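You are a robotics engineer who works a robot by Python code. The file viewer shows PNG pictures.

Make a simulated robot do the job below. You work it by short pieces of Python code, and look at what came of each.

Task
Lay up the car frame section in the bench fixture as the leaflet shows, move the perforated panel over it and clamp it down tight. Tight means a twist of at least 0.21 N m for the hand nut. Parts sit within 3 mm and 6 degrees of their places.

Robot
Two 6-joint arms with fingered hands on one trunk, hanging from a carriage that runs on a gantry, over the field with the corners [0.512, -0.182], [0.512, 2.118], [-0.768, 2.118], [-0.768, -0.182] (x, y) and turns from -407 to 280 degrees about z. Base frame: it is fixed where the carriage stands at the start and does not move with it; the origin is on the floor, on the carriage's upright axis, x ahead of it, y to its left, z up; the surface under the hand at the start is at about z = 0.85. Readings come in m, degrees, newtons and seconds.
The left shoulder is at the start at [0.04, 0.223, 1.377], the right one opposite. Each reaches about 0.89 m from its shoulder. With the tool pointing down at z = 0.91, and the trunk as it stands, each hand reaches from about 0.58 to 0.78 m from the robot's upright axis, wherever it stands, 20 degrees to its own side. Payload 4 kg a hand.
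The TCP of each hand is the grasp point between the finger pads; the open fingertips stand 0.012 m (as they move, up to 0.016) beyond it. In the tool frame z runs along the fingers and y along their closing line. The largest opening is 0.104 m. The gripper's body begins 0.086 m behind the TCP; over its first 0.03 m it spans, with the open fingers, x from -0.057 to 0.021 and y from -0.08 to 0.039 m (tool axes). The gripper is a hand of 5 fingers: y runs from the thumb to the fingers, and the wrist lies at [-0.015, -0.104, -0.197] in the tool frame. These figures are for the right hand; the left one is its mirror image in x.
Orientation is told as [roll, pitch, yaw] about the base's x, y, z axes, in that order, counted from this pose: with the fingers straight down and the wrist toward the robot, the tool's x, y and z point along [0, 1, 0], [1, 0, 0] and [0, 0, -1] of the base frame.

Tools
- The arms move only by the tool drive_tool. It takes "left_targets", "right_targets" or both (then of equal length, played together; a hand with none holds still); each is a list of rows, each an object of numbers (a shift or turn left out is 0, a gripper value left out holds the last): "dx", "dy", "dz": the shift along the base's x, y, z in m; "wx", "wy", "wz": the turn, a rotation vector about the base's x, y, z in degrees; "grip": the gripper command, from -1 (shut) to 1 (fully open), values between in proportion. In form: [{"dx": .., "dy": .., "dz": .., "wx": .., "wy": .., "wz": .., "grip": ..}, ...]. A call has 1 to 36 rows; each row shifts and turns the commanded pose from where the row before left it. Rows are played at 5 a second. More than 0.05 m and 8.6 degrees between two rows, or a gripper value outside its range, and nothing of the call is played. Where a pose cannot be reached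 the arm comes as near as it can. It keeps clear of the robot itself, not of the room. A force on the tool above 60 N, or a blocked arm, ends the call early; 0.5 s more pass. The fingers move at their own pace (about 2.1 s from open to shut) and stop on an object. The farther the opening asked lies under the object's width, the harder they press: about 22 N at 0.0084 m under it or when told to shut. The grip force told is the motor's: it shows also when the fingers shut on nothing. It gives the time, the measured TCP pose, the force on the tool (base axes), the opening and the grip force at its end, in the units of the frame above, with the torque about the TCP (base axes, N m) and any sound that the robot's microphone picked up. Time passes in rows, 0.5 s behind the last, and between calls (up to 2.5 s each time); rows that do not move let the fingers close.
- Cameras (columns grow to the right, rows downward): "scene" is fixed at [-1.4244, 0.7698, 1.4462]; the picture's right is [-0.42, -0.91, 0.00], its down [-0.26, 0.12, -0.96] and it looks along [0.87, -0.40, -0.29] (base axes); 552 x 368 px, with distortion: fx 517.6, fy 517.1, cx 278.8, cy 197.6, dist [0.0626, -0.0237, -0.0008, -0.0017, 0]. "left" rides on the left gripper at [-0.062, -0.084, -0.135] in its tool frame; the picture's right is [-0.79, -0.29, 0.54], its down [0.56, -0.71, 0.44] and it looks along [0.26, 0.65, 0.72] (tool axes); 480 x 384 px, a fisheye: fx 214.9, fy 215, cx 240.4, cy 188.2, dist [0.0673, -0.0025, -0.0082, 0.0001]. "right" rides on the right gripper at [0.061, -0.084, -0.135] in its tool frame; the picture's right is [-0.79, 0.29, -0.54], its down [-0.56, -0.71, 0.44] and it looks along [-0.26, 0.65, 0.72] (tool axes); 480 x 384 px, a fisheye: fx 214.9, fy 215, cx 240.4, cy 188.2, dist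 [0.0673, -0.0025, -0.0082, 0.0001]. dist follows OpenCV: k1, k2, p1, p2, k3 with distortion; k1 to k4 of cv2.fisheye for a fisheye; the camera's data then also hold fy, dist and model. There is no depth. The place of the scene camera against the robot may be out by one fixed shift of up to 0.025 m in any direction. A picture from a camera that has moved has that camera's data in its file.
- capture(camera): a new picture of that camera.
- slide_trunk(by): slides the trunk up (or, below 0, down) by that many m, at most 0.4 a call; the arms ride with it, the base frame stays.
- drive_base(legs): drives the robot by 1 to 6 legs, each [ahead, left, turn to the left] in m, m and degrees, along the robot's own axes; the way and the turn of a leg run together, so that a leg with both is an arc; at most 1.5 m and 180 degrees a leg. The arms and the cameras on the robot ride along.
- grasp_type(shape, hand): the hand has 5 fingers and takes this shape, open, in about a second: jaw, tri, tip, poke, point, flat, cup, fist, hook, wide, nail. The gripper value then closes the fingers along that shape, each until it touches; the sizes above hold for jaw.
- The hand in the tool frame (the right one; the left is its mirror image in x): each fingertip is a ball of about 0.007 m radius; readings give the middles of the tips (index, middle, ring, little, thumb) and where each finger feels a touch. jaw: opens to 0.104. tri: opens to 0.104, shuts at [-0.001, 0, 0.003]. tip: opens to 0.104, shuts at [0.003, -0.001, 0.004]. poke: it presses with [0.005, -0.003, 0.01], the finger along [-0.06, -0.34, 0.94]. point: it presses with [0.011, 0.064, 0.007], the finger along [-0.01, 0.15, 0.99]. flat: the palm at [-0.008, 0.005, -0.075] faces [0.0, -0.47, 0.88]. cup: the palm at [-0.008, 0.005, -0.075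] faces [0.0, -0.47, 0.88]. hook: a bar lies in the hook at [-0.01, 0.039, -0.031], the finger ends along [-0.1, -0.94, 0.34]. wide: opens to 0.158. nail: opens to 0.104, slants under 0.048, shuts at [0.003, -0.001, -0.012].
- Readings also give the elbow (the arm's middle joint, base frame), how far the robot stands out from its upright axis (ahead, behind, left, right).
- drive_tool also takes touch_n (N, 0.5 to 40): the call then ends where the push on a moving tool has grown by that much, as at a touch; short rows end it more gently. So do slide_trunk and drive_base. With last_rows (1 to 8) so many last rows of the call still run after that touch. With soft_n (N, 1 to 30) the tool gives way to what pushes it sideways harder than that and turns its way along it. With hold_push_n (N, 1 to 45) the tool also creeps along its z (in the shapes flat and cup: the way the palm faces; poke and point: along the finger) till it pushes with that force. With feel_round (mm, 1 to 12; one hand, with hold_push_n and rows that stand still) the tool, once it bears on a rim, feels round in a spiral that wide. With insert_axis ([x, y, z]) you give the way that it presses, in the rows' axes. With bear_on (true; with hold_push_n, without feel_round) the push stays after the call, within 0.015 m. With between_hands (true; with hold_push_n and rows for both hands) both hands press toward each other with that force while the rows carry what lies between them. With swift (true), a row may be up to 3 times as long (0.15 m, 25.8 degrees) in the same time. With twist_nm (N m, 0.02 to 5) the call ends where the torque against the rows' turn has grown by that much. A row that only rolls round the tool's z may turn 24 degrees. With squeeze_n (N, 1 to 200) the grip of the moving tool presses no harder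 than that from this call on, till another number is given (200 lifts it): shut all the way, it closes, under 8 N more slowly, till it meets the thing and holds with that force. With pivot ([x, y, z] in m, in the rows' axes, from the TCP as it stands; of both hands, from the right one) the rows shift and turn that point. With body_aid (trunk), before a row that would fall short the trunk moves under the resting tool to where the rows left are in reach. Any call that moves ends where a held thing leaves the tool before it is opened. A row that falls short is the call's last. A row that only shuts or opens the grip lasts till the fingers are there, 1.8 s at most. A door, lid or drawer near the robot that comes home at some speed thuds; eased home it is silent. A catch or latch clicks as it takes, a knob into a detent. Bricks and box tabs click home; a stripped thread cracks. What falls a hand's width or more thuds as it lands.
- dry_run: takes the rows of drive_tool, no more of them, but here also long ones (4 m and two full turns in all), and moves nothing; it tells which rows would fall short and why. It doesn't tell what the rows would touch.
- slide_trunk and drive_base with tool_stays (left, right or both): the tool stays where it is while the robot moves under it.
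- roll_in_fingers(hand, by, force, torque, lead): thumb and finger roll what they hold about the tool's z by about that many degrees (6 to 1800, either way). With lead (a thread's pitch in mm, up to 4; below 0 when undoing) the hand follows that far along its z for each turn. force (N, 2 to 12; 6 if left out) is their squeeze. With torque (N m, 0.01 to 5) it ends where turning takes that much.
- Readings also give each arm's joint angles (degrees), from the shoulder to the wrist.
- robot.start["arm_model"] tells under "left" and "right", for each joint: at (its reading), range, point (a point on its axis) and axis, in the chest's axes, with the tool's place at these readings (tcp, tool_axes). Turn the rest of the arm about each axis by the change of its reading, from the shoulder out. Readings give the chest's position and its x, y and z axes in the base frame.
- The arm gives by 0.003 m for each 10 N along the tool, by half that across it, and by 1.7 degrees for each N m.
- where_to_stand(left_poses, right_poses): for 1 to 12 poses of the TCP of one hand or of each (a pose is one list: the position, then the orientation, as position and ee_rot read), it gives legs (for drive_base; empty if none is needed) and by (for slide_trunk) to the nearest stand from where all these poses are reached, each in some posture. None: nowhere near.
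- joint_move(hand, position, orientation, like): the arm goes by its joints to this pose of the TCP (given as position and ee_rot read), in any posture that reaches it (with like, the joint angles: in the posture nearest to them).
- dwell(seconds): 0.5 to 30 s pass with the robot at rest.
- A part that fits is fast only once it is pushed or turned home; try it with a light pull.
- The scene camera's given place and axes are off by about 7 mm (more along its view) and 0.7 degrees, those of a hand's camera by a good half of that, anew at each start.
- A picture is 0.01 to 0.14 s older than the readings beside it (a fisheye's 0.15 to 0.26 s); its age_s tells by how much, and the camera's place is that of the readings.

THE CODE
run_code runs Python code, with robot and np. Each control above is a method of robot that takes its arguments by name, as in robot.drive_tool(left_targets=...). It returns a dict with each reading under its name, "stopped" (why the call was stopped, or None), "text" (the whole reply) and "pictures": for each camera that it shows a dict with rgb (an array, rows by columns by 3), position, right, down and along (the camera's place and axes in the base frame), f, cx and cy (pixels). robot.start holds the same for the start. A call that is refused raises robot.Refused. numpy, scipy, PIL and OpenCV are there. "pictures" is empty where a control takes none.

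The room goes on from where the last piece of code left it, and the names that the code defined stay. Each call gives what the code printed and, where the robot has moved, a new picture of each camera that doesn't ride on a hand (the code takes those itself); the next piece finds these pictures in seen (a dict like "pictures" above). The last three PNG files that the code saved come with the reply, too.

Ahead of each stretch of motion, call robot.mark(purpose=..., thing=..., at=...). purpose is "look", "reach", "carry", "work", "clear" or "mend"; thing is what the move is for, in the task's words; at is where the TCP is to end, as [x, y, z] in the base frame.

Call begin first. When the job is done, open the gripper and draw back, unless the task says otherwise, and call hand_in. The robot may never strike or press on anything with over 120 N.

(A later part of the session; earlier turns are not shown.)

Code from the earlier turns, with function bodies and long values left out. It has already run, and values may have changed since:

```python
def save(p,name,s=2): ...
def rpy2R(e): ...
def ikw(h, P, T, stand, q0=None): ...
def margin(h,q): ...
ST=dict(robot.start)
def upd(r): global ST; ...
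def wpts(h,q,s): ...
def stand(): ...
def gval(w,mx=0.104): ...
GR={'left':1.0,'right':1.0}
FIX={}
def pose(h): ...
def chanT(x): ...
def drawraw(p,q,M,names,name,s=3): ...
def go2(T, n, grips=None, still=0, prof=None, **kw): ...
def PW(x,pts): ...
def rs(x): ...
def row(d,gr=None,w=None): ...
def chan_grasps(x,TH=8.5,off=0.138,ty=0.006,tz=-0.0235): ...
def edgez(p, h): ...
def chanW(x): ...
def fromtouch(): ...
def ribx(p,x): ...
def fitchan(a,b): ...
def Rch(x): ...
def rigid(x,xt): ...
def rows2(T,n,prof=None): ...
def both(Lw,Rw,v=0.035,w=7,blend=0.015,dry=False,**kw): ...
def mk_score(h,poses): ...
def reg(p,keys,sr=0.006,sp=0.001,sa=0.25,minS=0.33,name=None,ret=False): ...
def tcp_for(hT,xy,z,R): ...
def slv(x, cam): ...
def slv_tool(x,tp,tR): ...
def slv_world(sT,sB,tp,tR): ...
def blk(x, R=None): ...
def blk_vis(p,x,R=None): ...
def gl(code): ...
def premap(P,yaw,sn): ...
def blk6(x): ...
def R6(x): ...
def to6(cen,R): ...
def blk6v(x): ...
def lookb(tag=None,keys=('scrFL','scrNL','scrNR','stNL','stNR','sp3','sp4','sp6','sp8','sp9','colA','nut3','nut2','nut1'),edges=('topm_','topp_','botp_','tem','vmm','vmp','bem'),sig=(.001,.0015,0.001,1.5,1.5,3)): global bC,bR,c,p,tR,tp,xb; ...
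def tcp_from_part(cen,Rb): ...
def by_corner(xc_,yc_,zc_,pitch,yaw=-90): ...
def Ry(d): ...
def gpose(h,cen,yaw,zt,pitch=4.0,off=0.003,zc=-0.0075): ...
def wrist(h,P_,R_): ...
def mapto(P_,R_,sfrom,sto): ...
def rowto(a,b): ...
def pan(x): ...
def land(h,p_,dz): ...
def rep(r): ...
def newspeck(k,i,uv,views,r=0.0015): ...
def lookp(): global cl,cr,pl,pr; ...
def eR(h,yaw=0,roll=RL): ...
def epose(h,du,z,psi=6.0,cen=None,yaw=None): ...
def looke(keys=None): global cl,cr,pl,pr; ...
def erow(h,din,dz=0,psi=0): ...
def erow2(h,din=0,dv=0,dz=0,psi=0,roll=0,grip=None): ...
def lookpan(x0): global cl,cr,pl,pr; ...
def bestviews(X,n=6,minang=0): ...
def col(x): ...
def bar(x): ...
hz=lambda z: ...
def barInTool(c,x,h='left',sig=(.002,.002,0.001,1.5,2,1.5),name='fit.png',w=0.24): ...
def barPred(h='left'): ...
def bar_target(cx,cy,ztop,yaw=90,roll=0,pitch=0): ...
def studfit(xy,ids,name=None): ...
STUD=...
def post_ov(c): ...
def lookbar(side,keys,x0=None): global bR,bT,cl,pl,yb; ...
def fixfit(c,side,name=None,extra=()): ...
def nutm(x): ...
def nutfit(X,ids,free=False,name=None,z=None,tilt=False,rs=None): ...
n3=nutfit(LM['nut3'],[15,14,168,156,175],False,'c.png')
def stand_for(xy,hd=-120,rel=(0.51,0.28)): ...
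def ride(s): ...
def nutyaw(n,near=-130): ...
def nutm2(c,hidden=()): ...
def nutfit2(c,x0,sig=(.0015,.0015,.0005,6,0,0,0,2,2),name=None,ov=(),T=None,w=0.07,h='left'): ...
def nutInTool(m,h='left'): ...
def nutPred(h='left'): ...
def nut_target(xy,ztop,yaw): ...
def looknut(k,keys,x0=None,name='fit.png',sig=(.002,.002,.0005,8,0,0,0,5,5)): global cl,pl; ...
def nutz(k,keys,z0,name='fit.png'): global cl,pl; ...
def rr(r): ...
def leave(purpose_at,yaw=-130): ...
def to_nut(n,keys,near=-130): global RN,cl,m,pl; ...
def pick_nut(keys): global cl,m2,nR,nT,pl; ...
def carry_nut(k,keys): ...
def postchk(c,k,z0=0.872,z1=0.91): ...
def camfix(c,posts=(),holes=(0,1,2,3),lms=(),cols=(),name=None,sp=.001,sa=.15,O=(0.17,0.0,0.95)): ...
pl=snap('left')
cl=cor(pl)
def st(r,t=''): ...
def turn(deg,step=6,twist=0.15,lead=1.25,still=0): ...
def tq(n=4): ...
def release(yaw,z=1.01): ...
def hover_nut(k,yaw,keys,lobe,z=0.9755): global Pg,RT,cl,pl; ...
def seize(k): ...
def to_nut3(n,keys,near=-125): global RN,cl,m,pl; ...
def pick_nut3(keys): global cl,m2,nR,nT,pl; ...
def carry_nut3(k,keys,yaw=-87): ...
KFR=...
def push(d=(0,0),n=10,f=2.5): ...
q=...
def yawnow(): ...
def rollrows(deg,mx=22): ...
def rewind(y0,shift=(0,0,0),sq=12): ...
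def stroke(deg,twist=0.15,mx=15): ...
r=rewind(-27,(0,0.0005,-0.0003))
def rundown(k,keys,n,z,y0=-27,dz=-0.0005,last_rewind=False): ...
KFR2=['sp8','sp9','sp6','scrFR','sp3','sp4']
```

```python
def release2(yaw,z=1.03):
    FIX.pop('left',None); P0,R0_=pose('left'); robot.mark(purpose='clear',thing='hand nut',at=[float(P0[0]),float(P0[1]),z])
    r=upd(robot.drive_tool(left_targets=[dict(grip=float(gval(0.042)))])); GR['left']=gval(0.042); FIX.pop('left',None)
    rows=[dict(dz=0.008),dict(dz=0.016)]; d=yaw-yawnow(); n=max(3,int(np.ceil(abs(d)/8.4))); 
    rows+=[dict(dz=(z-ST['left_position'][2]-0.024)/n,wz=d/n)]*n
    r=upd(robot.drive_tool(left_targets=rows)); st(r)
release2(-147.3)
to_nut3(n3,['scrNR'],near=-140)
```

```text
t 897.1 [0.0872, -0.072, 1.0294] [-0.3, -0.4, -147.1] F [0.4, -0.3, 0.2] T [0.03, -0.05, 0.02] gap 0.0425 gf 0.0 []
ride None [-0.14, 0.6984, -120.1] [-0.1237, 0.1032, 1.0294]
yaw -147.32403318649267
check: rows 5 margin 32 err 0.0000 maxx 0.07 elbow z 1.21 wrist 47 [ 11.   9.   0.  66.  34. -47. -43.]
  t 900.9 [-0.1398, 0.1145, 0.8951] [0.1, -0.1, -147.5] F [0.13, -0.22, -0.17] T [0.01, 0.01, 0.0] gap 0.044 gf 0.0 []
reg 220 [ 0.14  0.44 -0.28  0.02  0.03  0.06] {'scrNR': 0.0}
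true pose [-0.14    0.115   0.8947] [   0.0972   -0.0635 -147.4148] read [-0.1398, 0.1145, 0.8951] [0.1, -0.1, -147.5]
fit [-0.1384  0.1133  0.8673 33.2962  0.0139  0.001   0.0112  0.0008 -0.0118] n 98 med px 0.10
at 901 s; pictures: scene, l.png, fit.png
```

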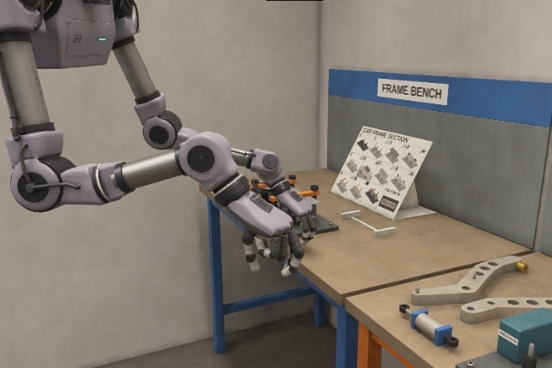

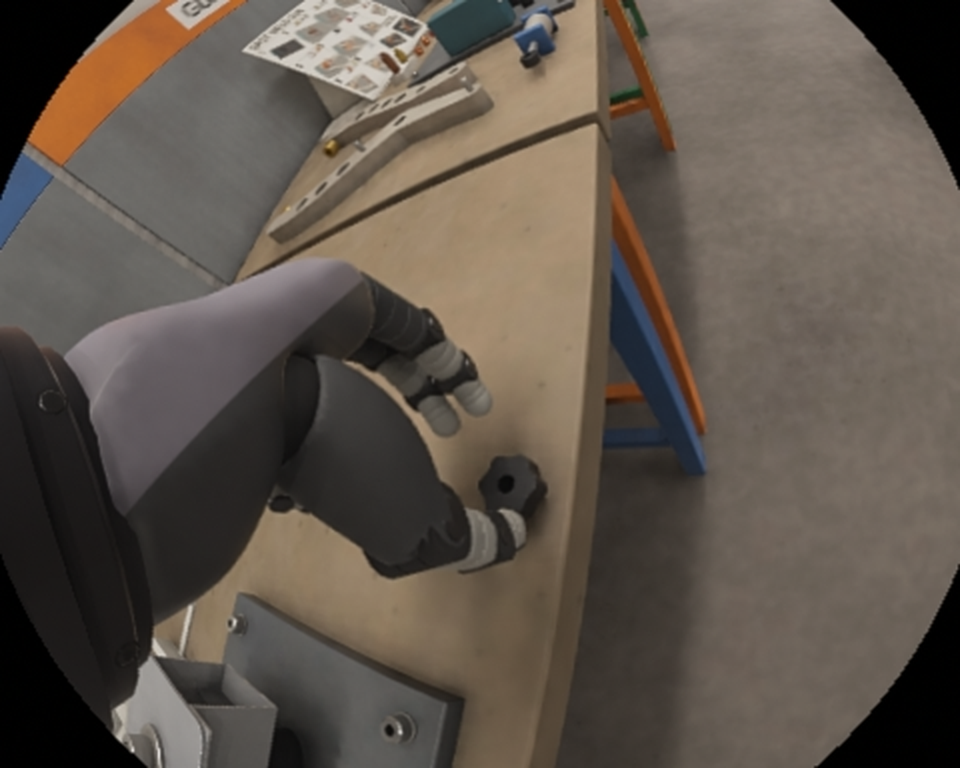

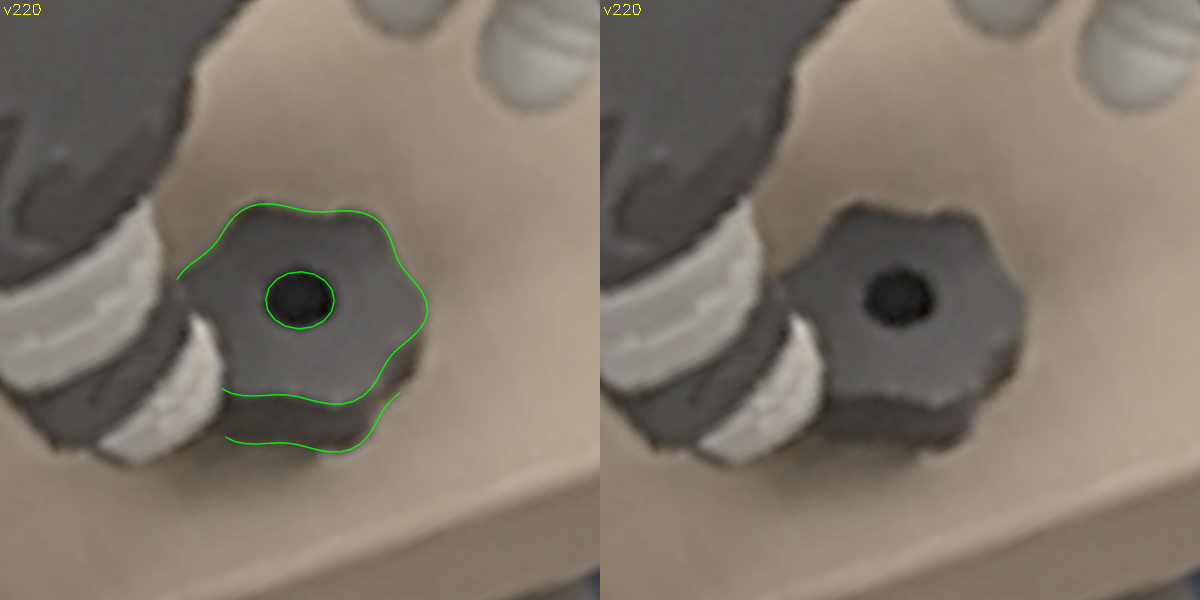

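```python
if pick_nut3(['scrNR']):
    KNR=['scrNR','scrFR','sq5','scrNL','sp9']
    m3=carry_nut3('NR',KNR)
    xs_=postchk(cl,'NR')
```

```text
check: rows 6 margin 31 err 0.0000 maxx 0.03 elbow z 1.21 wrist 42 [ 15.   8.   0.  56.  37. -42. -49.]
  t 902.7 [-0.1382, 0.113, 0.8666] [0.1, -0.2, -147.4] F [0.2, 0.4, 0.0] T [0.01, 0.02, 0.01] gap 0.044 gf 0.0 []
grip  t 904.6 [-0.138, 0.1133, 0.8664] [0.1, -0.1, -147.4] F [-0.18, -0.08, 0.09] T [-0.02, 0.04, 0.0] gap 0.0211 gf 10.6 []
[[-0.0042, 0.0115, 0.004], [0.009, 0.0108, 0.0025], None, None, [0.0004, -0.0157, 0.003]] [[-0.0071, 0.0158, 0.0049], [0.0102, 0.0164, 0.003], [0.0257, -0.0066, -0.0611], [0.0416, -0.0108, -0.0655], [-0.0002, -0.0194, 0.0032]]
reg 221 [ 0.69  0.77 -0.29  0.    0.04  0.11] {'scrNR': 0.1}
true pose [-0.1378  0.1142  0.8663] [   0.1093   -0.1214 -147.322 ] read [-0.138, 0.1133, 0.8664] [0.1, -0.1, -147.4]
fit [-0.1365  0.1126  0.8673 32.4579  0.0139  0.001   0.0112 -0.0332 -0.0154] n 82 med px 0.10
in tool [ 0.002  -0.0003 -0.001 ]
check: rows 11 margin 18 err 0.0000 maxx 0.03 elbow z 1.20 wrist 45 [  6.  -5.   0.  90. -26. -65.  37.]
  t 907.3 [-0.1387, 0.114, 1.029] [0.0, 0.3, -86.8] F [0.9, -0.5, -0.3] T [0.03, 0.04, 0.04] gap 0.0207 gf 11.6 []
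ride None [0.0783, 0.6729, -120.0] [0.0833, 0.0881, 1.0293]
check: rows 5 margin 19 err 0.0000 maxx 0.25 elbow z 1.20 wrist 58 [  7.  -3.   0.  81. -27. -58.  41.]
  t 911.1 [0.0849, 0.0766, 0.989] [-0.1, 0.0, -86.8] F [-0.5, -0.09, -0.12] T [-0.02, -0.03, -0.03] gap 0.0205 gf 12.1 []
[[-0.0043, 0.0112, 0.0043], [0.0085, 0.0114, 0.003], None, None, [0.0005, -0.0149, 0.0029]]
reg 222 [-0.12 -0.13  0.17 -0.02 -0.02 -0.02] {'scrNR': 0.0, 'scrNL': 0.0}
true pose [0.0846 0.0772 0.989 ] [ -0.0413  -0.031  -86.8399] read [0.0849, 0.0766, 0.989] [-0.1, 0.0, -86.8]
fit [ 0.087   0.0779  0.9901 93.9854  0.0139  0.001   0.0112  0.2602 -0.8416] n 84 med px 0.10
nut top - stud mm [0.92 0.18] top 0.9901 bottom [1.17 0.26] in tool [ 2.5 -0.5 -1.1]
fit [0.086  0.0779] n 40 med px 0.17
post - model mm [-0.11  0.25]
at 911 s; pictures: scene, fit0.png, l.png, fit.png
```

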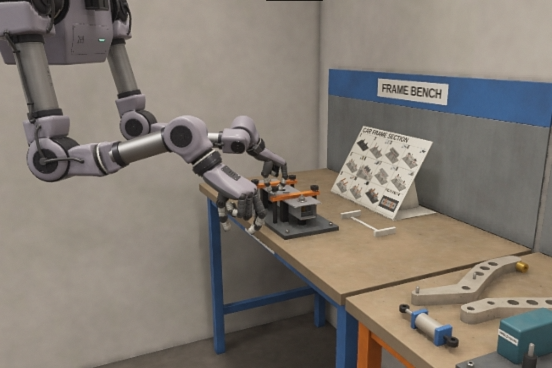

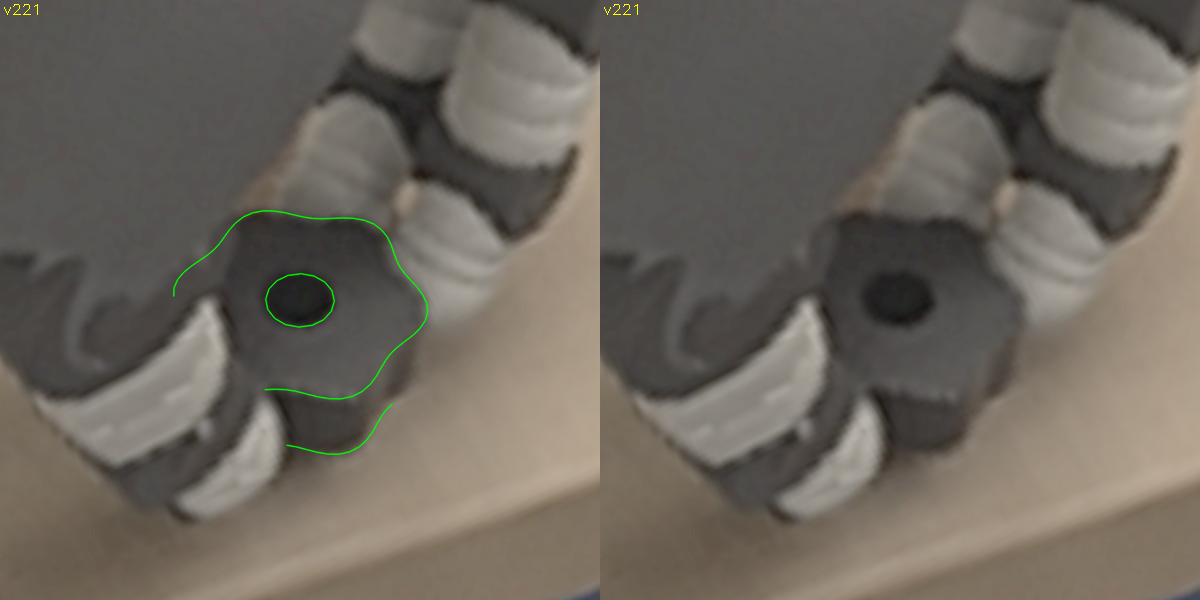

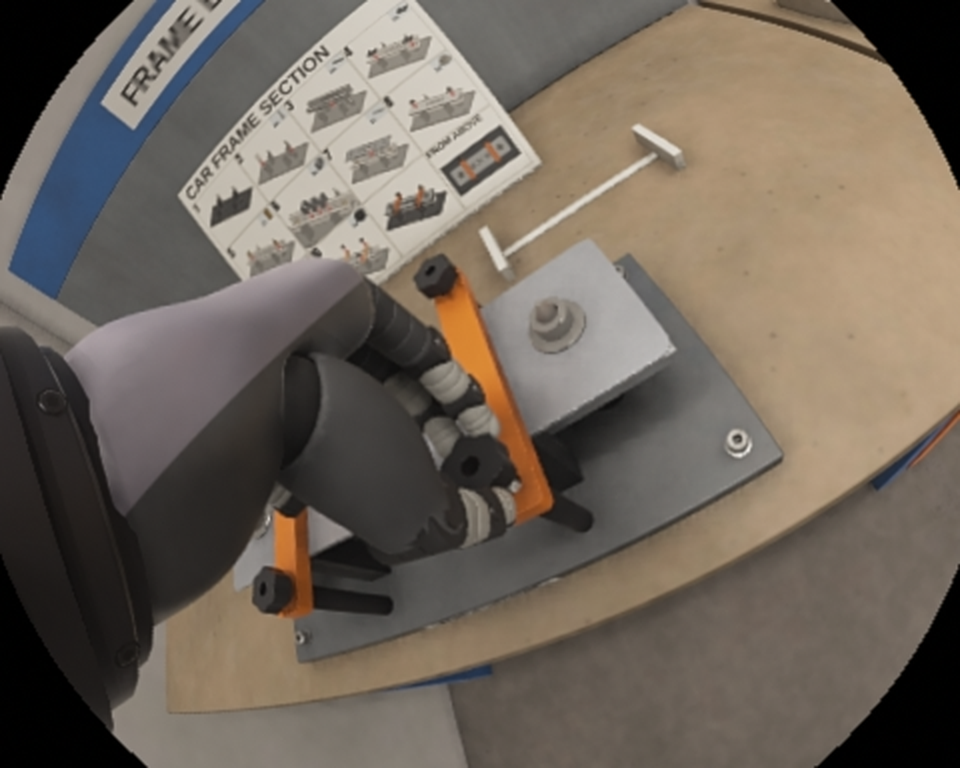

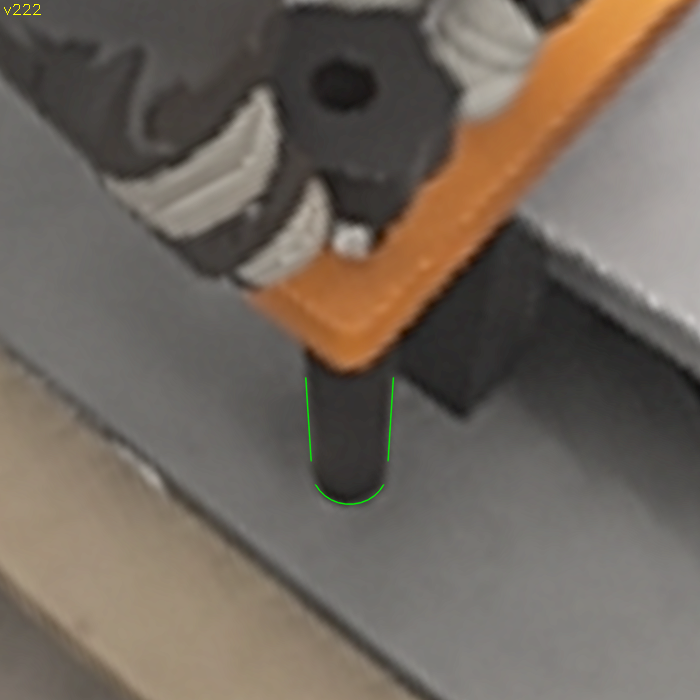

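```python
nT,nR=nutInTool(np.r_[m3[:7],0,0])
r=push((-0.0009,-0.0002),12)
m5=looknut('NR',KNR,sig=(.002,.002,.0003,8,0,0,0,2,2))
```

```text
push  t 913.9 [0.0831, 0.0752, 0.9847] [-0.1, 0.0, -86.8] F [0.14, 0.03, 1.76] T [0.0, 0.02, 0.01] gap 0.02 gf 11.4 []
reg 223 [-0.15  0.64 -0.06  0.07 -0.02 -0.05] {'scrNR': 0.1, 'scrNL': 0.0}
true pose [0.0828 0.0765 0.9837] [ -0.0123   0.0471 -86.8328] read [0.0831, 0.0752, 0.9847] [-0.1, 0.0, -86.8]
fit [ 0.085   0.0768  0.9849 94.2909  0.0139  0.001   0.0112  0.7983 -0.2899] n 83 med px 0.10
nut top - stud mm [-1.13 -0.9 ] top 0.9849 bottom [-1.04 -0.66] in tool [ 2.2 -0.2 -1.2]
at 914 s; pictures: scene, fit.png
```

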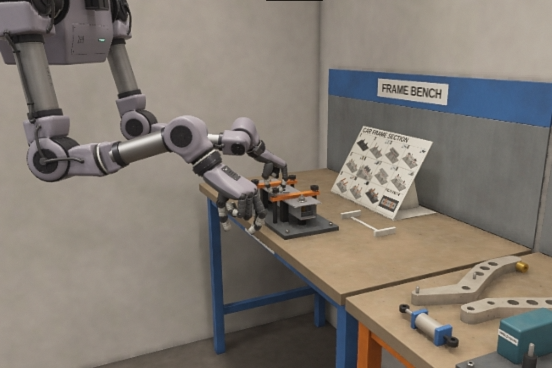

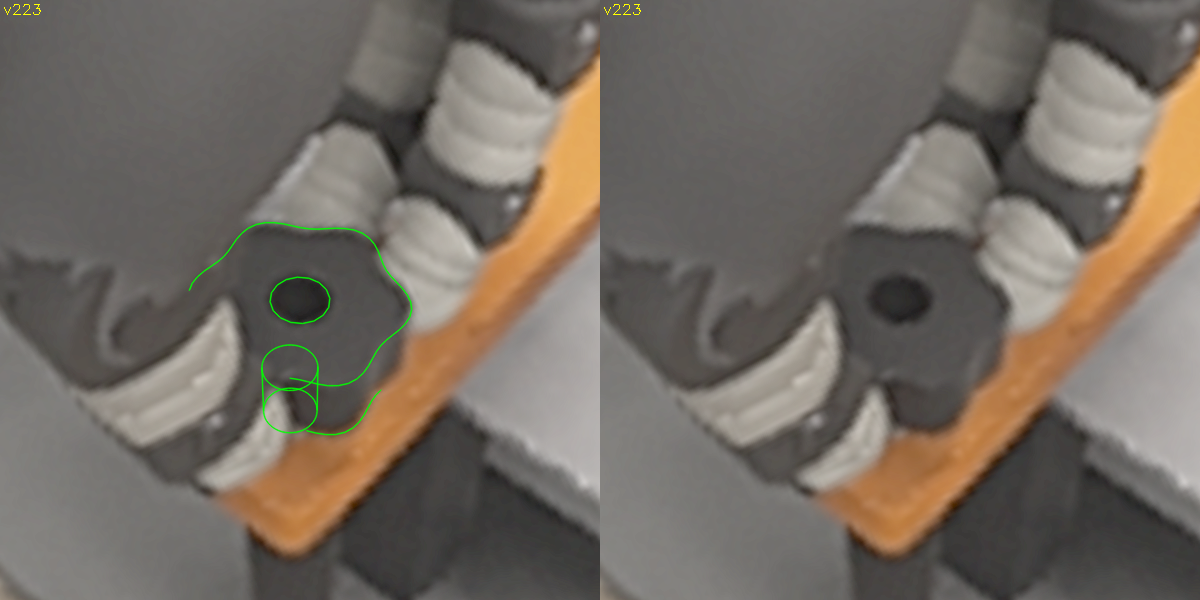

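```python
r=push((0.0012,0.0005),10)
m5=looknut('NR',KNR,sig=(.002,.002,.0003,8,0,0,0,2,2))
```

```text
push  t 916.1 [0.085, 0.0769, 0.9787] [-0.1, -0.1, -86.8] F [-0.13, -0.96, 0.95] T [0.01, 0.02, -0.03] gap 0.0197 gf 12.3 []
reg 224 [-0.4   0.23 -0.2   0.02  0.08 -0.04] {'scrNR': 0.0, 'scrNL': 0.0}
true pose [0.0846 0.0766 0.9785] [ -0.1431  -0.042  -86.8863] read [0.085, 0.0769, 0.9787] [-0.1, -0.1, -86.8]
fit [ 0.0872  0.0768  0.9797 93.4134  0.0139  0.001   0.0112 -0.4782  0.1988] n 82 med px 0.09
nut top - stud mm [ 1.05 -0.94] top 0.9797 bottom [ 0.99 -1.08] in tool [ 2.6  0.  -1.2]
at 916 s; pictures: scene, fit.png
```

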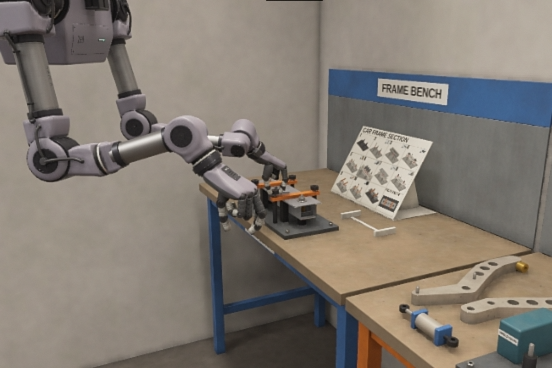

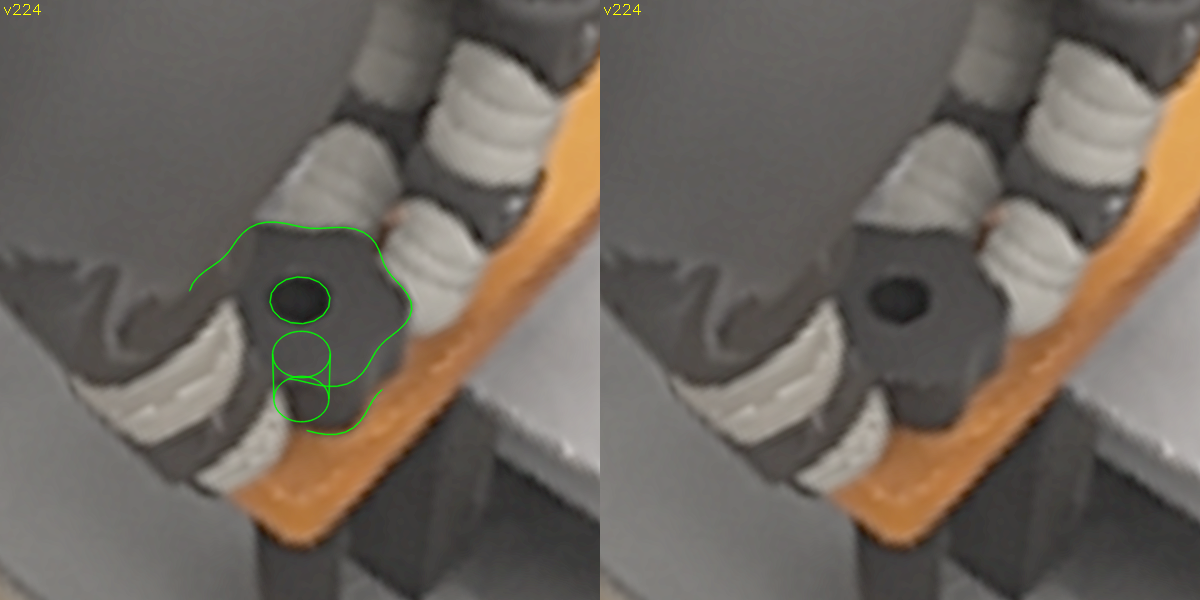

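```python
robot.mark(purpose='work',thing='hand nut',at=[*STUD['NR'],0.975])
rows=[dict(wz=-4)]+[dict(wz=-8,dx=0.0012/14,dy=0.0009/14)]*14+[dict(wz=-4)]
r=upd(robot.drive_tool(left_targets=rows,hold_push_n=2.5,twist_nm=0.15)); st(r); FIX.pop('left',None)
if r['stopped'] is None:
    r=rewind(-27,(0,0,0.0003))
    KNR2=['scrNR','scrFR','scrNL','sp9','sp8','sp6']
    m5=nutz('NR',KNR2,0.9806); save(pl,'l.png'); print(pose('left')[0][:2]-STUD['NR'])
```

```text
t 919.8 [0.0875, 0.0802, 0.9789] [-0.1, -0.5, 153.0] F [2.1, 1.9, 2.1] T [0.04, 0.03, 0.03] gap 0.0184 gf 11.8 []
rewind  t 925.2 [0.085, 0.0777, 0.9784] [0.1, -0.2, -27.1] F [0.79, -0.92, -0.09] T [0.0, 0.0, 0.0] gap 0.0204 gf 12.2 []
reg 225 [ 1.18  1.    0.78 -0.09 -0.09  0.03] {'scrNR': 0.1, 'scrFR': 0.1, 'sp9': 0.1}
true pose [0.0859 0.0785 0.9791] [  0.0439  -0.3313 -27.0733] read [0.085, 0.0777, 0.9784] [0.1, -0.2, -27.1]
fit [ 0.0862  0.0778  0.9809 35.2243  0.0139  0.001   0.0112  0.0132  0.0952] n 82 med px 0.11
[-0.0002  0.0008]
at 925 s; pictures: scene, fit.png, l.png
```

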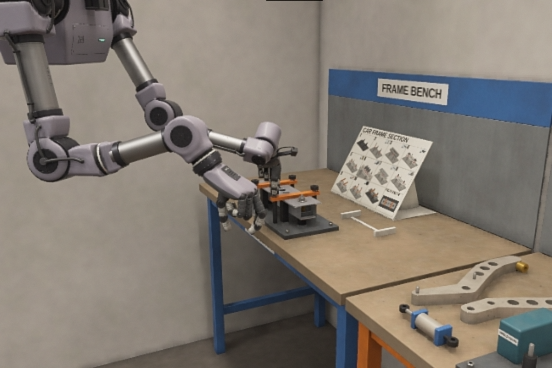

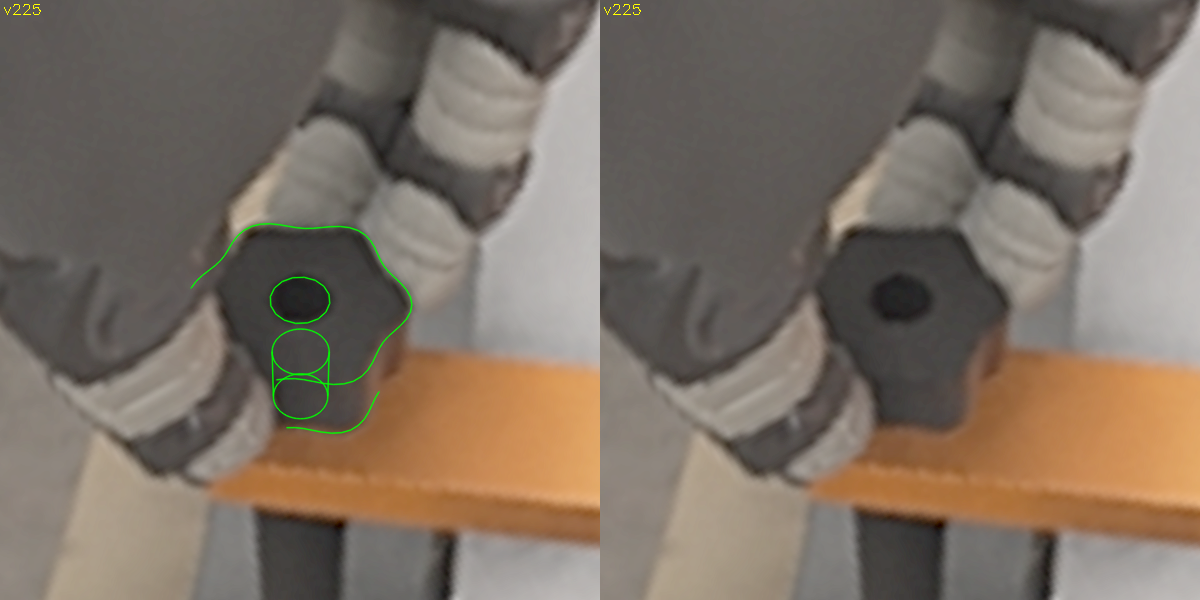

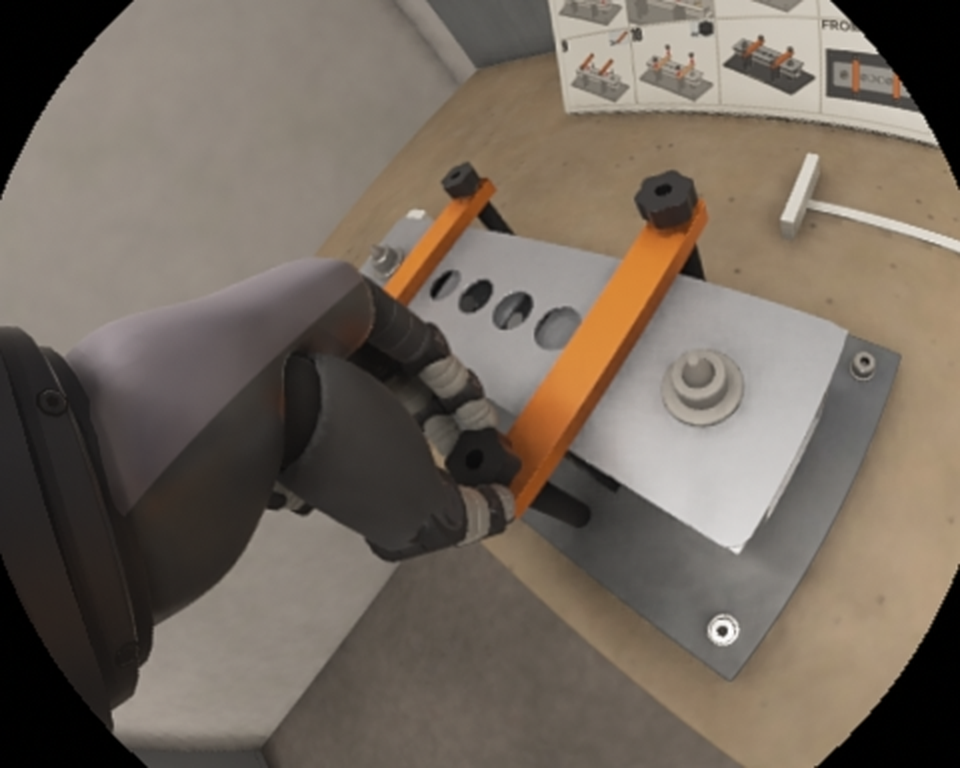

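```python
ok=rundown('NR',KNR2,7,0.9808,dz=-0.00055,last_rewind=True)
```

```text
stroke  t 928.3 [0.0857, 0.0794, 0.9788] [0.0, -0.4, 152.8] F [2.7, -1.8, 0.8] T [0.0, -0.01, 0.03] gap 0.0209 gf 11.8 []
rewind  t 933.6 [0.0863, 0.0781, 0.9775] [0.0, -0.4, -27.0] F [0.79, -0.53, -0.22] T [0.01, -0.04, -0.03] gap 0.0224 gf 11.8 []
reg 226 [ 0.23  1.17  0.36 -0.   -0.03 -0.07] {'scrNR': 0.1, 'scrFR': 0.0, 'sp9': 0.1}
true pose [0.0859 0.0785 0.9777] [  0.014   -0.3248 -27.0166] read [0.0863, 0.0781, 0.9775] [0.0, -0.4, -27.0]
fit [ 0.0862  0.0779  0.9803 38.8844  0.0139  0.001   0.0112 -0.1965  0.2223] n 85 med px 0.11
stroke  t 936.7 [0.087, 0.0786, 0.9777] [0.5, -0.3, 153.0] F [1.5, -1.6, 0.5] T [-0.04, 0.0, 0.06] gap 0.023 gf 12.2 []
rewind  t 942.2 [0.0867, 0.0783, 0.9762] [0.3, 0.0, -26.9] F [0.31, -0.23, -0.03] T [-0.01, 0.03, -0.01] gap 0.0242 gf 8.6 []
reg 227 [-0.45  0.96  0.71 -0.12  0.   -0.01] {'scrNR': 0.1, 'scrFR': 0.0, 'sp9': 0.1}
true pose [0.0863 0.0793 0.9763] [  0.2424  -0.0138 -26.9088] read [0.0867, 0.0783, 0.9762] [0.3, 0.0, -26.9]
fit [ 0.0863  0.0777  0.9794 39.4858  0.0139  0.001   0.0112  0.02    0.184 ] n 88 med px 0.14
stroke  t 945.2 [0.0869, 0.079, 0.9762] [0.4, -0.2, 153.0] F [2.3, -4.8, -0.3] T [0.0, 0.0, 0.04] gap 0.0231 gf 12.0 []
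rewind  t 950.8 [0.0864, 0.079, 0.9765] [0.1, -0.6, -27.1] F [0.73, -0.32, 0.06] T [-0.04, -0.01, 0.0] gap 0.0234 gf 12.2 []
reg 228 [ 0.13  0.61  0.33 -0.01  0.    0.03] {'scrNR': 0.1, 'scrFR': 0.1, 'sp9': 0.0}
true pose [0.0859 0.0799 0.9768] [  0.1673  -0.5242 -27.0346] read [0.0864, 0.079, 0.9765] [0.1, -0.6, -27.1]
fit [ 0.0863  0.0779  0.9787 43.8831  0.0139  0.001   0.0112 -0.0718  0.1716] n 88 med px 0.12
stroke  t 953.8 [0.0854, 0.0755, 0.976] [0.5, -0.3, 153.1] F [2.5, -4.4, 0.6] T [-0.04, -0.04, 0.01] gap 0.0204 gf 11.7 []
rewind  t 959.6 [0.0872, 0.0777, 0.9763] [0.2, -0.3, -27.1] F [0.31, -0.17, 0.15] T [0.02, 0.03, -0.05] gap 0.0224 gf 9.2 []
reg 229 [-0.89  0.9   0.24 -0.03  0.04 -0.07] {'scrNR': 0.1, 'scrFR': 0.1, 'sp9': 0.1}
true pose [0.0858 0.0789 0.9762] [  0.1707  -0.2634 -27.1776] read [0.0872, 0.0777, 0.9763] [0.2, -0.3, -27.1]
fit [ 0.0862  0.0777  0.9786 53.6289  0.0139  0.001   0.0112 -0.048   0.114 ] n 73 med px 0.10
stroke  t 962.6 [0.0854, 0.0779, 0.9764] [0.2, -0.4, 152.9] F [1.5, -3.3, -0.2] T [-0.01, -0.01, 0.01] gap 0.0195 gf 11.8 []
rewind  t 967.9 [0.0854, 0.08, 0.9753] [0.1, -0.1, -26.8] F [0.16, 0.17, -0.15] T [-0.02, -0.05, -0.03] gap 0.0212 gf 9.7 []
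reg 230 [ 0.88  0.69  0.3  -0.01 -0.05 -0.07] {'scrNR': 0.1, 'scrFR': 0.1, 'sp9': 0.1}
true pose [0.0851 0.0805 0.9753] [  0.1728  -0.0862 -26.8937] read [0.0854, 0.08, 0.9753] [0.1, -0.1, -26.8]
fit [ 0.0862  0.0777  0.9777 -1.2898  0.0139  0.001   0.0112  0.0661  0.1466] n 79 med px 0.11
stroke  t 971.1 [0.0865, 0.0752, 0.9757] [0.7, -0.2, 153.0] F [2.8, -4.5, -0.1] T [0.0, -0.06, 0.02] gap 0.02 gf 12.2 []
rewind  t 976.8 [0.0865, 0.0787, 0.9744] [0.1, -0.4, -26.8] F [0.22, -0.21, 0.23] T [-0.02, -0.01, -0.01] gap 0.023 gf 8.5 []
reg 231 [-0.44  0.58  0.7  -0.06  0.07 -0.03] {'scrNR': 0.1, 'scrFR': 0.1, 'sp9': 0.1}
true pose [0.0858 0.0793 0.9748] [  0.0861  -0.3566 -26.8147] read [0.0865, 0.0787, 0.9744] [0.1, -0.4, -26.8]
fit [0.0861 0.0779 0.9772 4.0291 0.0139 0.001  0.0112 0.037  0.251 ] n 88 med px 0.09
stroke  t 979.9 [0.0862, 0.0773, 0.9749] [0.3, -0.4, 153.1] F [1.4, -3.2, 0.3] T [-0.03, -0.03, 0.01] gap 0.0205 gf 12.2 []
rewind  t 985.3 [0.0859, 0.0795, 0.9744] [0.1, -0.3, -26.9] F [0.22, 0.23, -0.06] T [0.0, 0.0, 0.03] gap 0.0226 gf 8.1 []
reg 232 [-0.31  0.61 -0.16  0.08  0.02 -0.06] {'scrNR': 0.1, 'scrFR': 0.1, 'sp9': 0.1}
true pose [0.0853 0.0798 0.9741] [  0.1392  -0.2057 -26.9208] read [0.0859, 0.0795, 0.9744] [0.1, -0.3, -26.9]
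fit [ 0.0861  0.0778  0.9772  5.0973  0.0139  0.001   0.0112 -0.036   0.1487] n 81 med px 0.10
at 985 s; pictures: scene, fit.png
```

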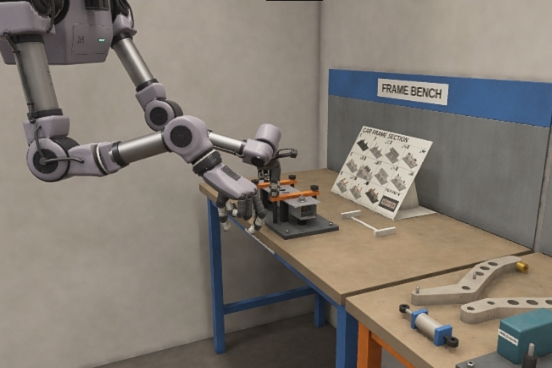

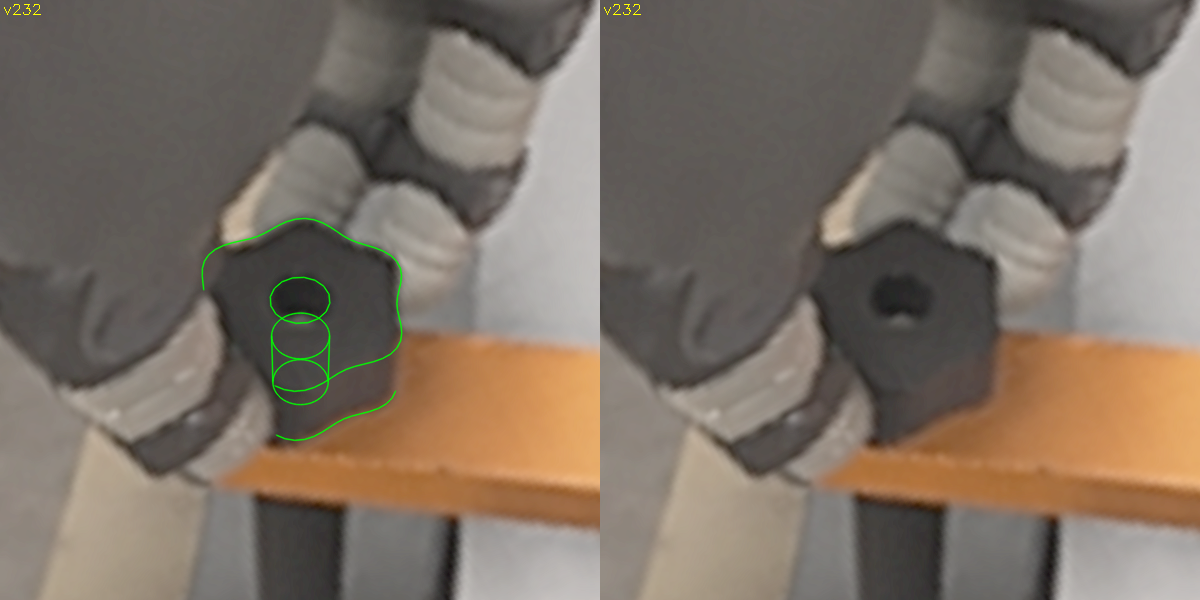

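```python
rows=[dict(grip=-1,dy=-0.0012,dx=0.0005),dict(wz=-4)]+[dict(wz=-8)]*21+[dict(wz=-4)]
r=upd(robot.drive_tool(left_targets=rows,squeeze_n=200,twist_nm=0.12)); st(r); FIX.pop('left',None); print(r.get('left_touch'))
if r['stopped'] is None:
    r=rewind(-27,(0,0,0),sq=200); m5=nutz('NR',KNR2,0.9762)
    r=upd(robot.drive_tool(left_targets=rows[1:],twist_nm=0.12)); st(r); FIX.pop('left',None); print(r.get('left_touch'))
t0=tq(2)
m5=nutz('NR',KNR2,0.976)
```

```text
t 990.5 [0.0872, 0.0747, 0.9737] [0.3, 0.2, 157.3] F [1.8, -3.8, 0.4] T [0.0, -0.02, 0.06] gap 0.0148 gf 21.9 []
[[-0.0078, 0.0152, 0.0042], [0.007, 0.0118, 0.0074], None, None, [-0.0007, -0.0125, 0.0015]]
rewind  t 996.0 [0.0871, 0.0776, 0.9738] [0.0, -0.1, -27.4] F [0.29, -0.14, -0.22] T [-0.03, -0.03, 0.01] gap 0.0232 gf 16.9 []
reg 233 [-0.19  1.19  0.5  -0.03  0.02 -0.07] {'scrNR': 0.1, 'scrFR': 0.0, 'sp9': 0.1}
true pose [0.0865 0.0783 0.9738] [  0.072   -0.0159 -27.5211] read [0.0871, 0.0776, 0.9738] [0.0, -0.1, -27.4]
fit [ 0.0862  0.0779  0.9762 11.562   0.0139  0.001   0.0112 -0.0335  0.2238] n 89 med px 0.10
 stopped in row 5 (left hand): the torque grew by the amount asked; the commanded pose is n t 997.7 [0.0873, 0.0779, 0.9739] [0.3, -0.5, -51.6] F [0.0, -0.1, 1.1] T [0.0, 0.02, 0.08] gap 0.0206 gf 22.2 []
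[[-0.0053, 0.0132, 0.0037], [0.0075, 0.0132, 0.003], None, None, [-0.0017, -0.013, 0.0021]]
torque z [0.07, 0.09] mean 0.08
reg 234 [-0.25  0.35  0.25 -0.06  0.04 -0.17] {'scrNR': 0.1, 'scrFR': 0.1, 'sp9': 0.1}
true pose [0.0867 0.0783 0.9736] [  0.2444  -0.2752 -51.7958] read [0.0872, 0.0779, 0.9738] [0.3, -0.2, -51.6]
fit [ 0.0862  0.0777  0.9758 -5.4699  0.0139  0.001   0.0112  0.0909  0.1066] n 78 med px 0.10
at 999 s; pictures: scene, fit.png
```

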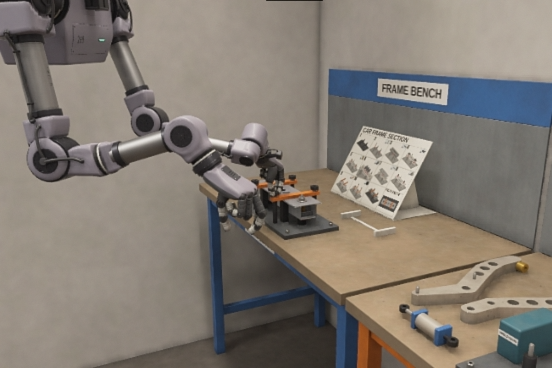

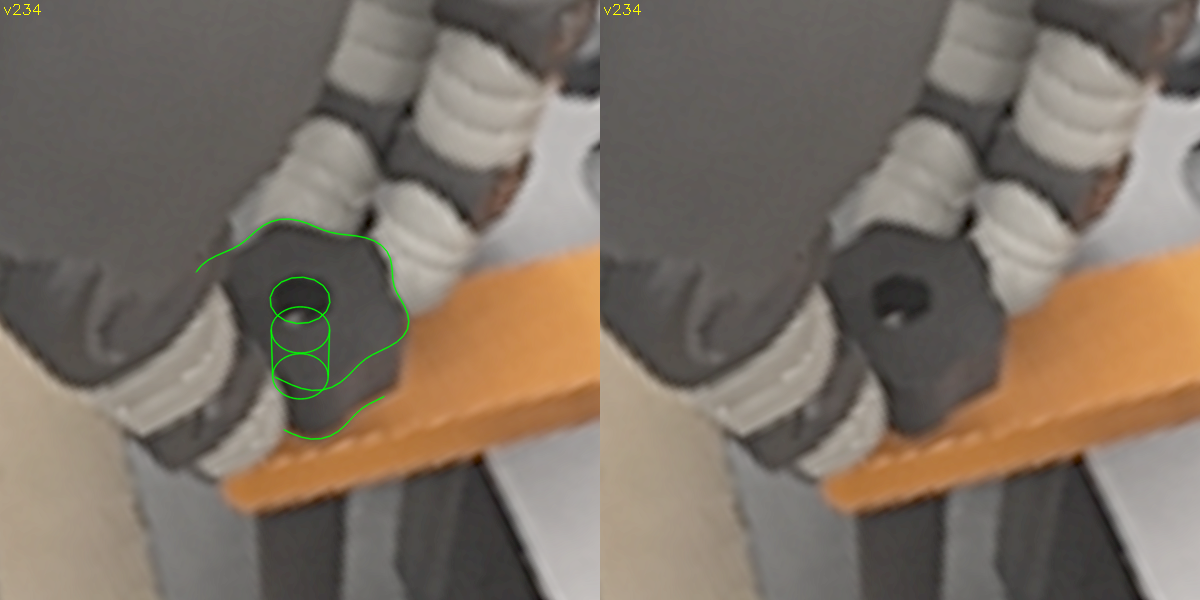

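```python
def tighten(k,keys,target,t0,lobe,maxdeg=60):
    y0=yawnow()
    r=upd(robot.drive_tool(left_targets=[dict(wz=-2)]*int(maxdeg/2),twist_nm=round(max(0.05,target-t0),2))); FIX.pop('left',None); st(r); print(r.get('left_touch'))
    t=tq(2); mm=nutz(k,keys,0.9757); d=(lobe-mm[3])%60; print('hand turned %.1f, nut turned %.1f (mod 60)'%(y0-yawnow(),d)); return t,mm[3],r
t1,lb,r=tighten('NR',KNR2,0.22,0.08,-5.5)
if r['stopped'] and t1>0.1: t2,lb,r=tighten('NR',KNR2,0.33,t1,lb)
```

```text
stopped in row 14 (left hand): the torque grew by the amount asked; the commanded pose is  t 1004.0 [0.0842, 0.0775, 0.9738] [0.2, -0.5, -77.4] F [-2.3, -0.4, -0.4] T [0.0, -0.01, 0.23] gap 0.02 gf 22.0 []
[[-0.0056, 0.0117, 0.0036], [0.0089, 0.0131, 0.0027], None, None, [0.0012, -0.0133, 0.0019]]
torque z [0.23, 0.23] mean 0.23
reg 235 [ 0.7   0.37  0.11 -0.05 -0.01 -0.02] {'scrNR': 0.1, 'scrFR': 0.1, 'scrNL': 0.0}
true pose [0.0843 0.078  0.9738] [  0.2052  -0.5281 -77.2816] read [0.0843, 0.0776, 0.9738] [0.2, -0.5, -77.4]
fit [ 0.0863  0.0778  0.9753 35.8714  0.0139  0.001   0.0112  0.0152 -0.065 ] n 71 med px 0.09
hand turned 25.8, nut turned 18.6 (mod 60)
 stopped in row 9 (left hand): the torque grew by the amount asked; the commanded pose is n t 1008.0 [0.0844, 0.0784, 0.9742] [0.2, -0.4, -91.8] F [-3.9, 0.8, 0.1] T [0.01, 0.03, 0.22] gap 0.02 gf 22.2 []
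[[-0.0043, 0.0119, 0.0041], [0.008, 0.0133, 0.0029], None, None, [0.0004, -0.0138, 0.002]]
torque z [0.24, 0.25] mean 0.245
reg 236 [ 0.06  0.09 -0.21  0.01  0.03 -0.02] {'scrNR': 0.0, 'scrNL': 0.0}
true pose [0.0836 0.0782 0.9738] [  0.2272  -0.3408 -91.9153] read [0.0844, 0.0783, 0.9741] [0.2, -0.4, -91.9]
fit [ 0.0863  0.0777  0.9756 25.9374  0.0139  0.001   0.0112  0.1348  0.1567] n 78 med px 0.11
hand turned 14.5, nut turned 9.9 (mod 60)
at 1009 s; pictures: scene, fit.png
```

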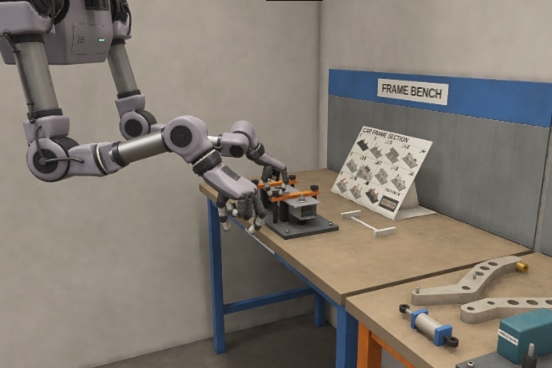

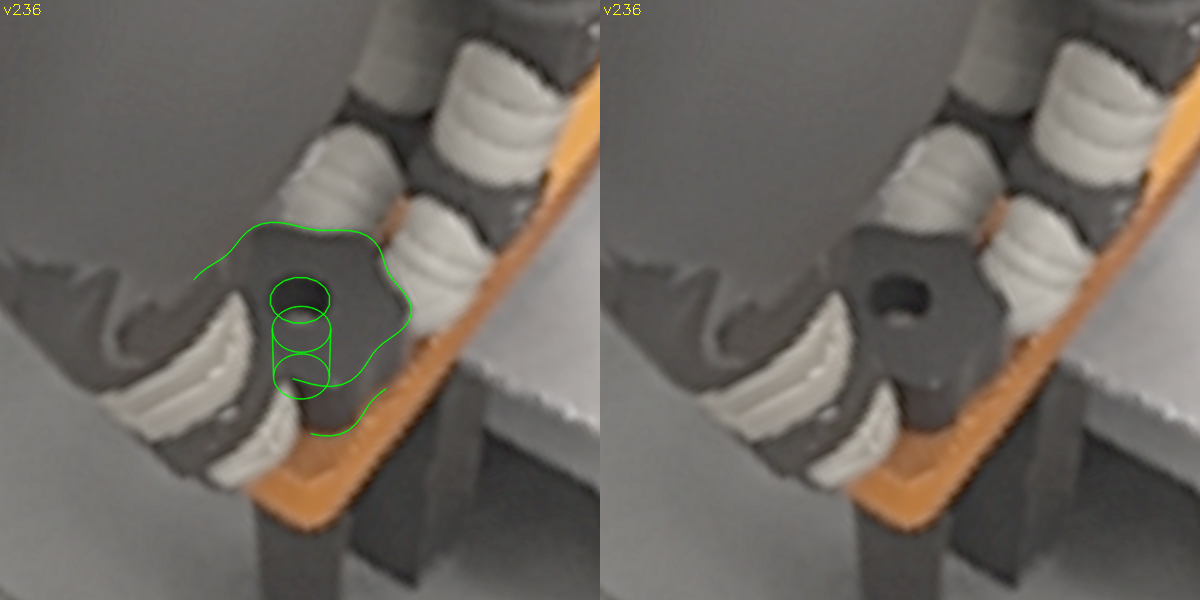

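```python
t3,lb,r=tighten('NR',KNR2,0.38,0.245,lb,40)
```

```text
stopped in row 12 (left hand): the torque grew by the amount asked; the commanded pose is  t 1014.2 [0.0845, 0.0793, 0.9738] [0.0, -0.3, -114.1] F [-3.2, 2.1, 1.1] T [0.0, -0.02, 0.41] gap 0.0207 gf 21.9 []
[[-0.0064, 0.0121, 0.0029], [0.0083, 0.0137, 0.0031], None, None, [0.0018, -0.0136, 0.0019]]
torque z [0.41, 0.43] mean 0.42
reg 237 [ 0.27  0.35 -0.24  0.03 -0.06 -0.04] {'scrNR': 0.1}
true pose [0.0832 0.0794 0.9733] [   0.1217   -0.1951 -114.0036] read [0.0845, 0.0793, 0.9738] [0.0, -0.3, -114.0]
fit [0.0861 0.0777 0.9755 6.4816 0.0139 0.001  0.0112 0.2269 0.0213] n 76 med px 0.15
hand turned 22.1, nut turned 19.5 (mod 60)
at 1015 s; pictures: scene, fit.png
```

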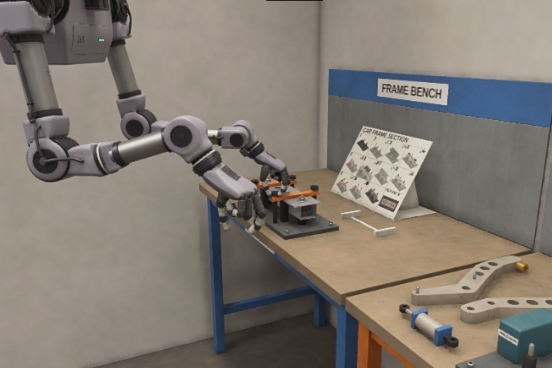

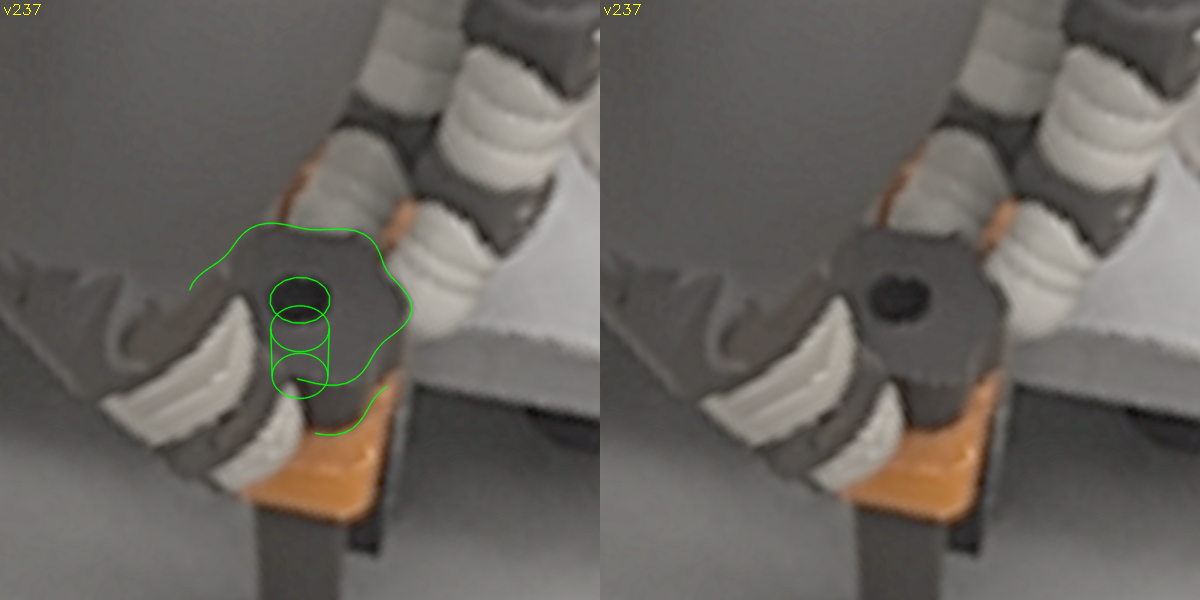

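```python
release2(-43,1.01)
mm=hover_nut('FR',-43,['sp8','sp9','sp6','scrFR'],36.8,z=0.976)
```

```text
t 1019.6 [0.0821, 0.0793, 1.0104] [0.2, -0.4, -42.8] F [-0.2, -0.1, -0.2] T [0.03, 0.0, -0.02] gap 0.0428 gf 0.1 []
ride None [0.0816, 0.5224, -119.9] [0.0799, -0.0774, 1.0113]
check: rows 4 margin 14 err 0.0000 maxx 0.25 elbow z 1.22 wrist 78 [ 16.  -8.   0.  66. -45. -78.  87.]
  t 1022.5 [0.0859, -0.0732, 0.9925] [0.1, 0.2, -43.2] F [0.26, -0.12, 0.1] T [-0.02, -0.01, 0.0] gap 0.0428 gf 0.0 []
reg 238 [ 0.02  0.94 -0.3   0.16  0.01 -0.02] {'sp8': 0.1, 'sp9': 0.0, 'sp6': 0.1, 'scrFR': 0.0}
true pose [ 0.0852 -0.0719  0.992 ] [  0.1927   0.3193 -43.1745] read [0.0859, -0.0732, 0.9925] [0.1, 0.2, -43.2]
fit [ 0.0868 -0.0727  0.9758 35.5026  0.0139  0.001   0.0112  0.1091  0.102 ] n 112 med px 0.09
at 1023 s; pictures: scene, fit.png
```

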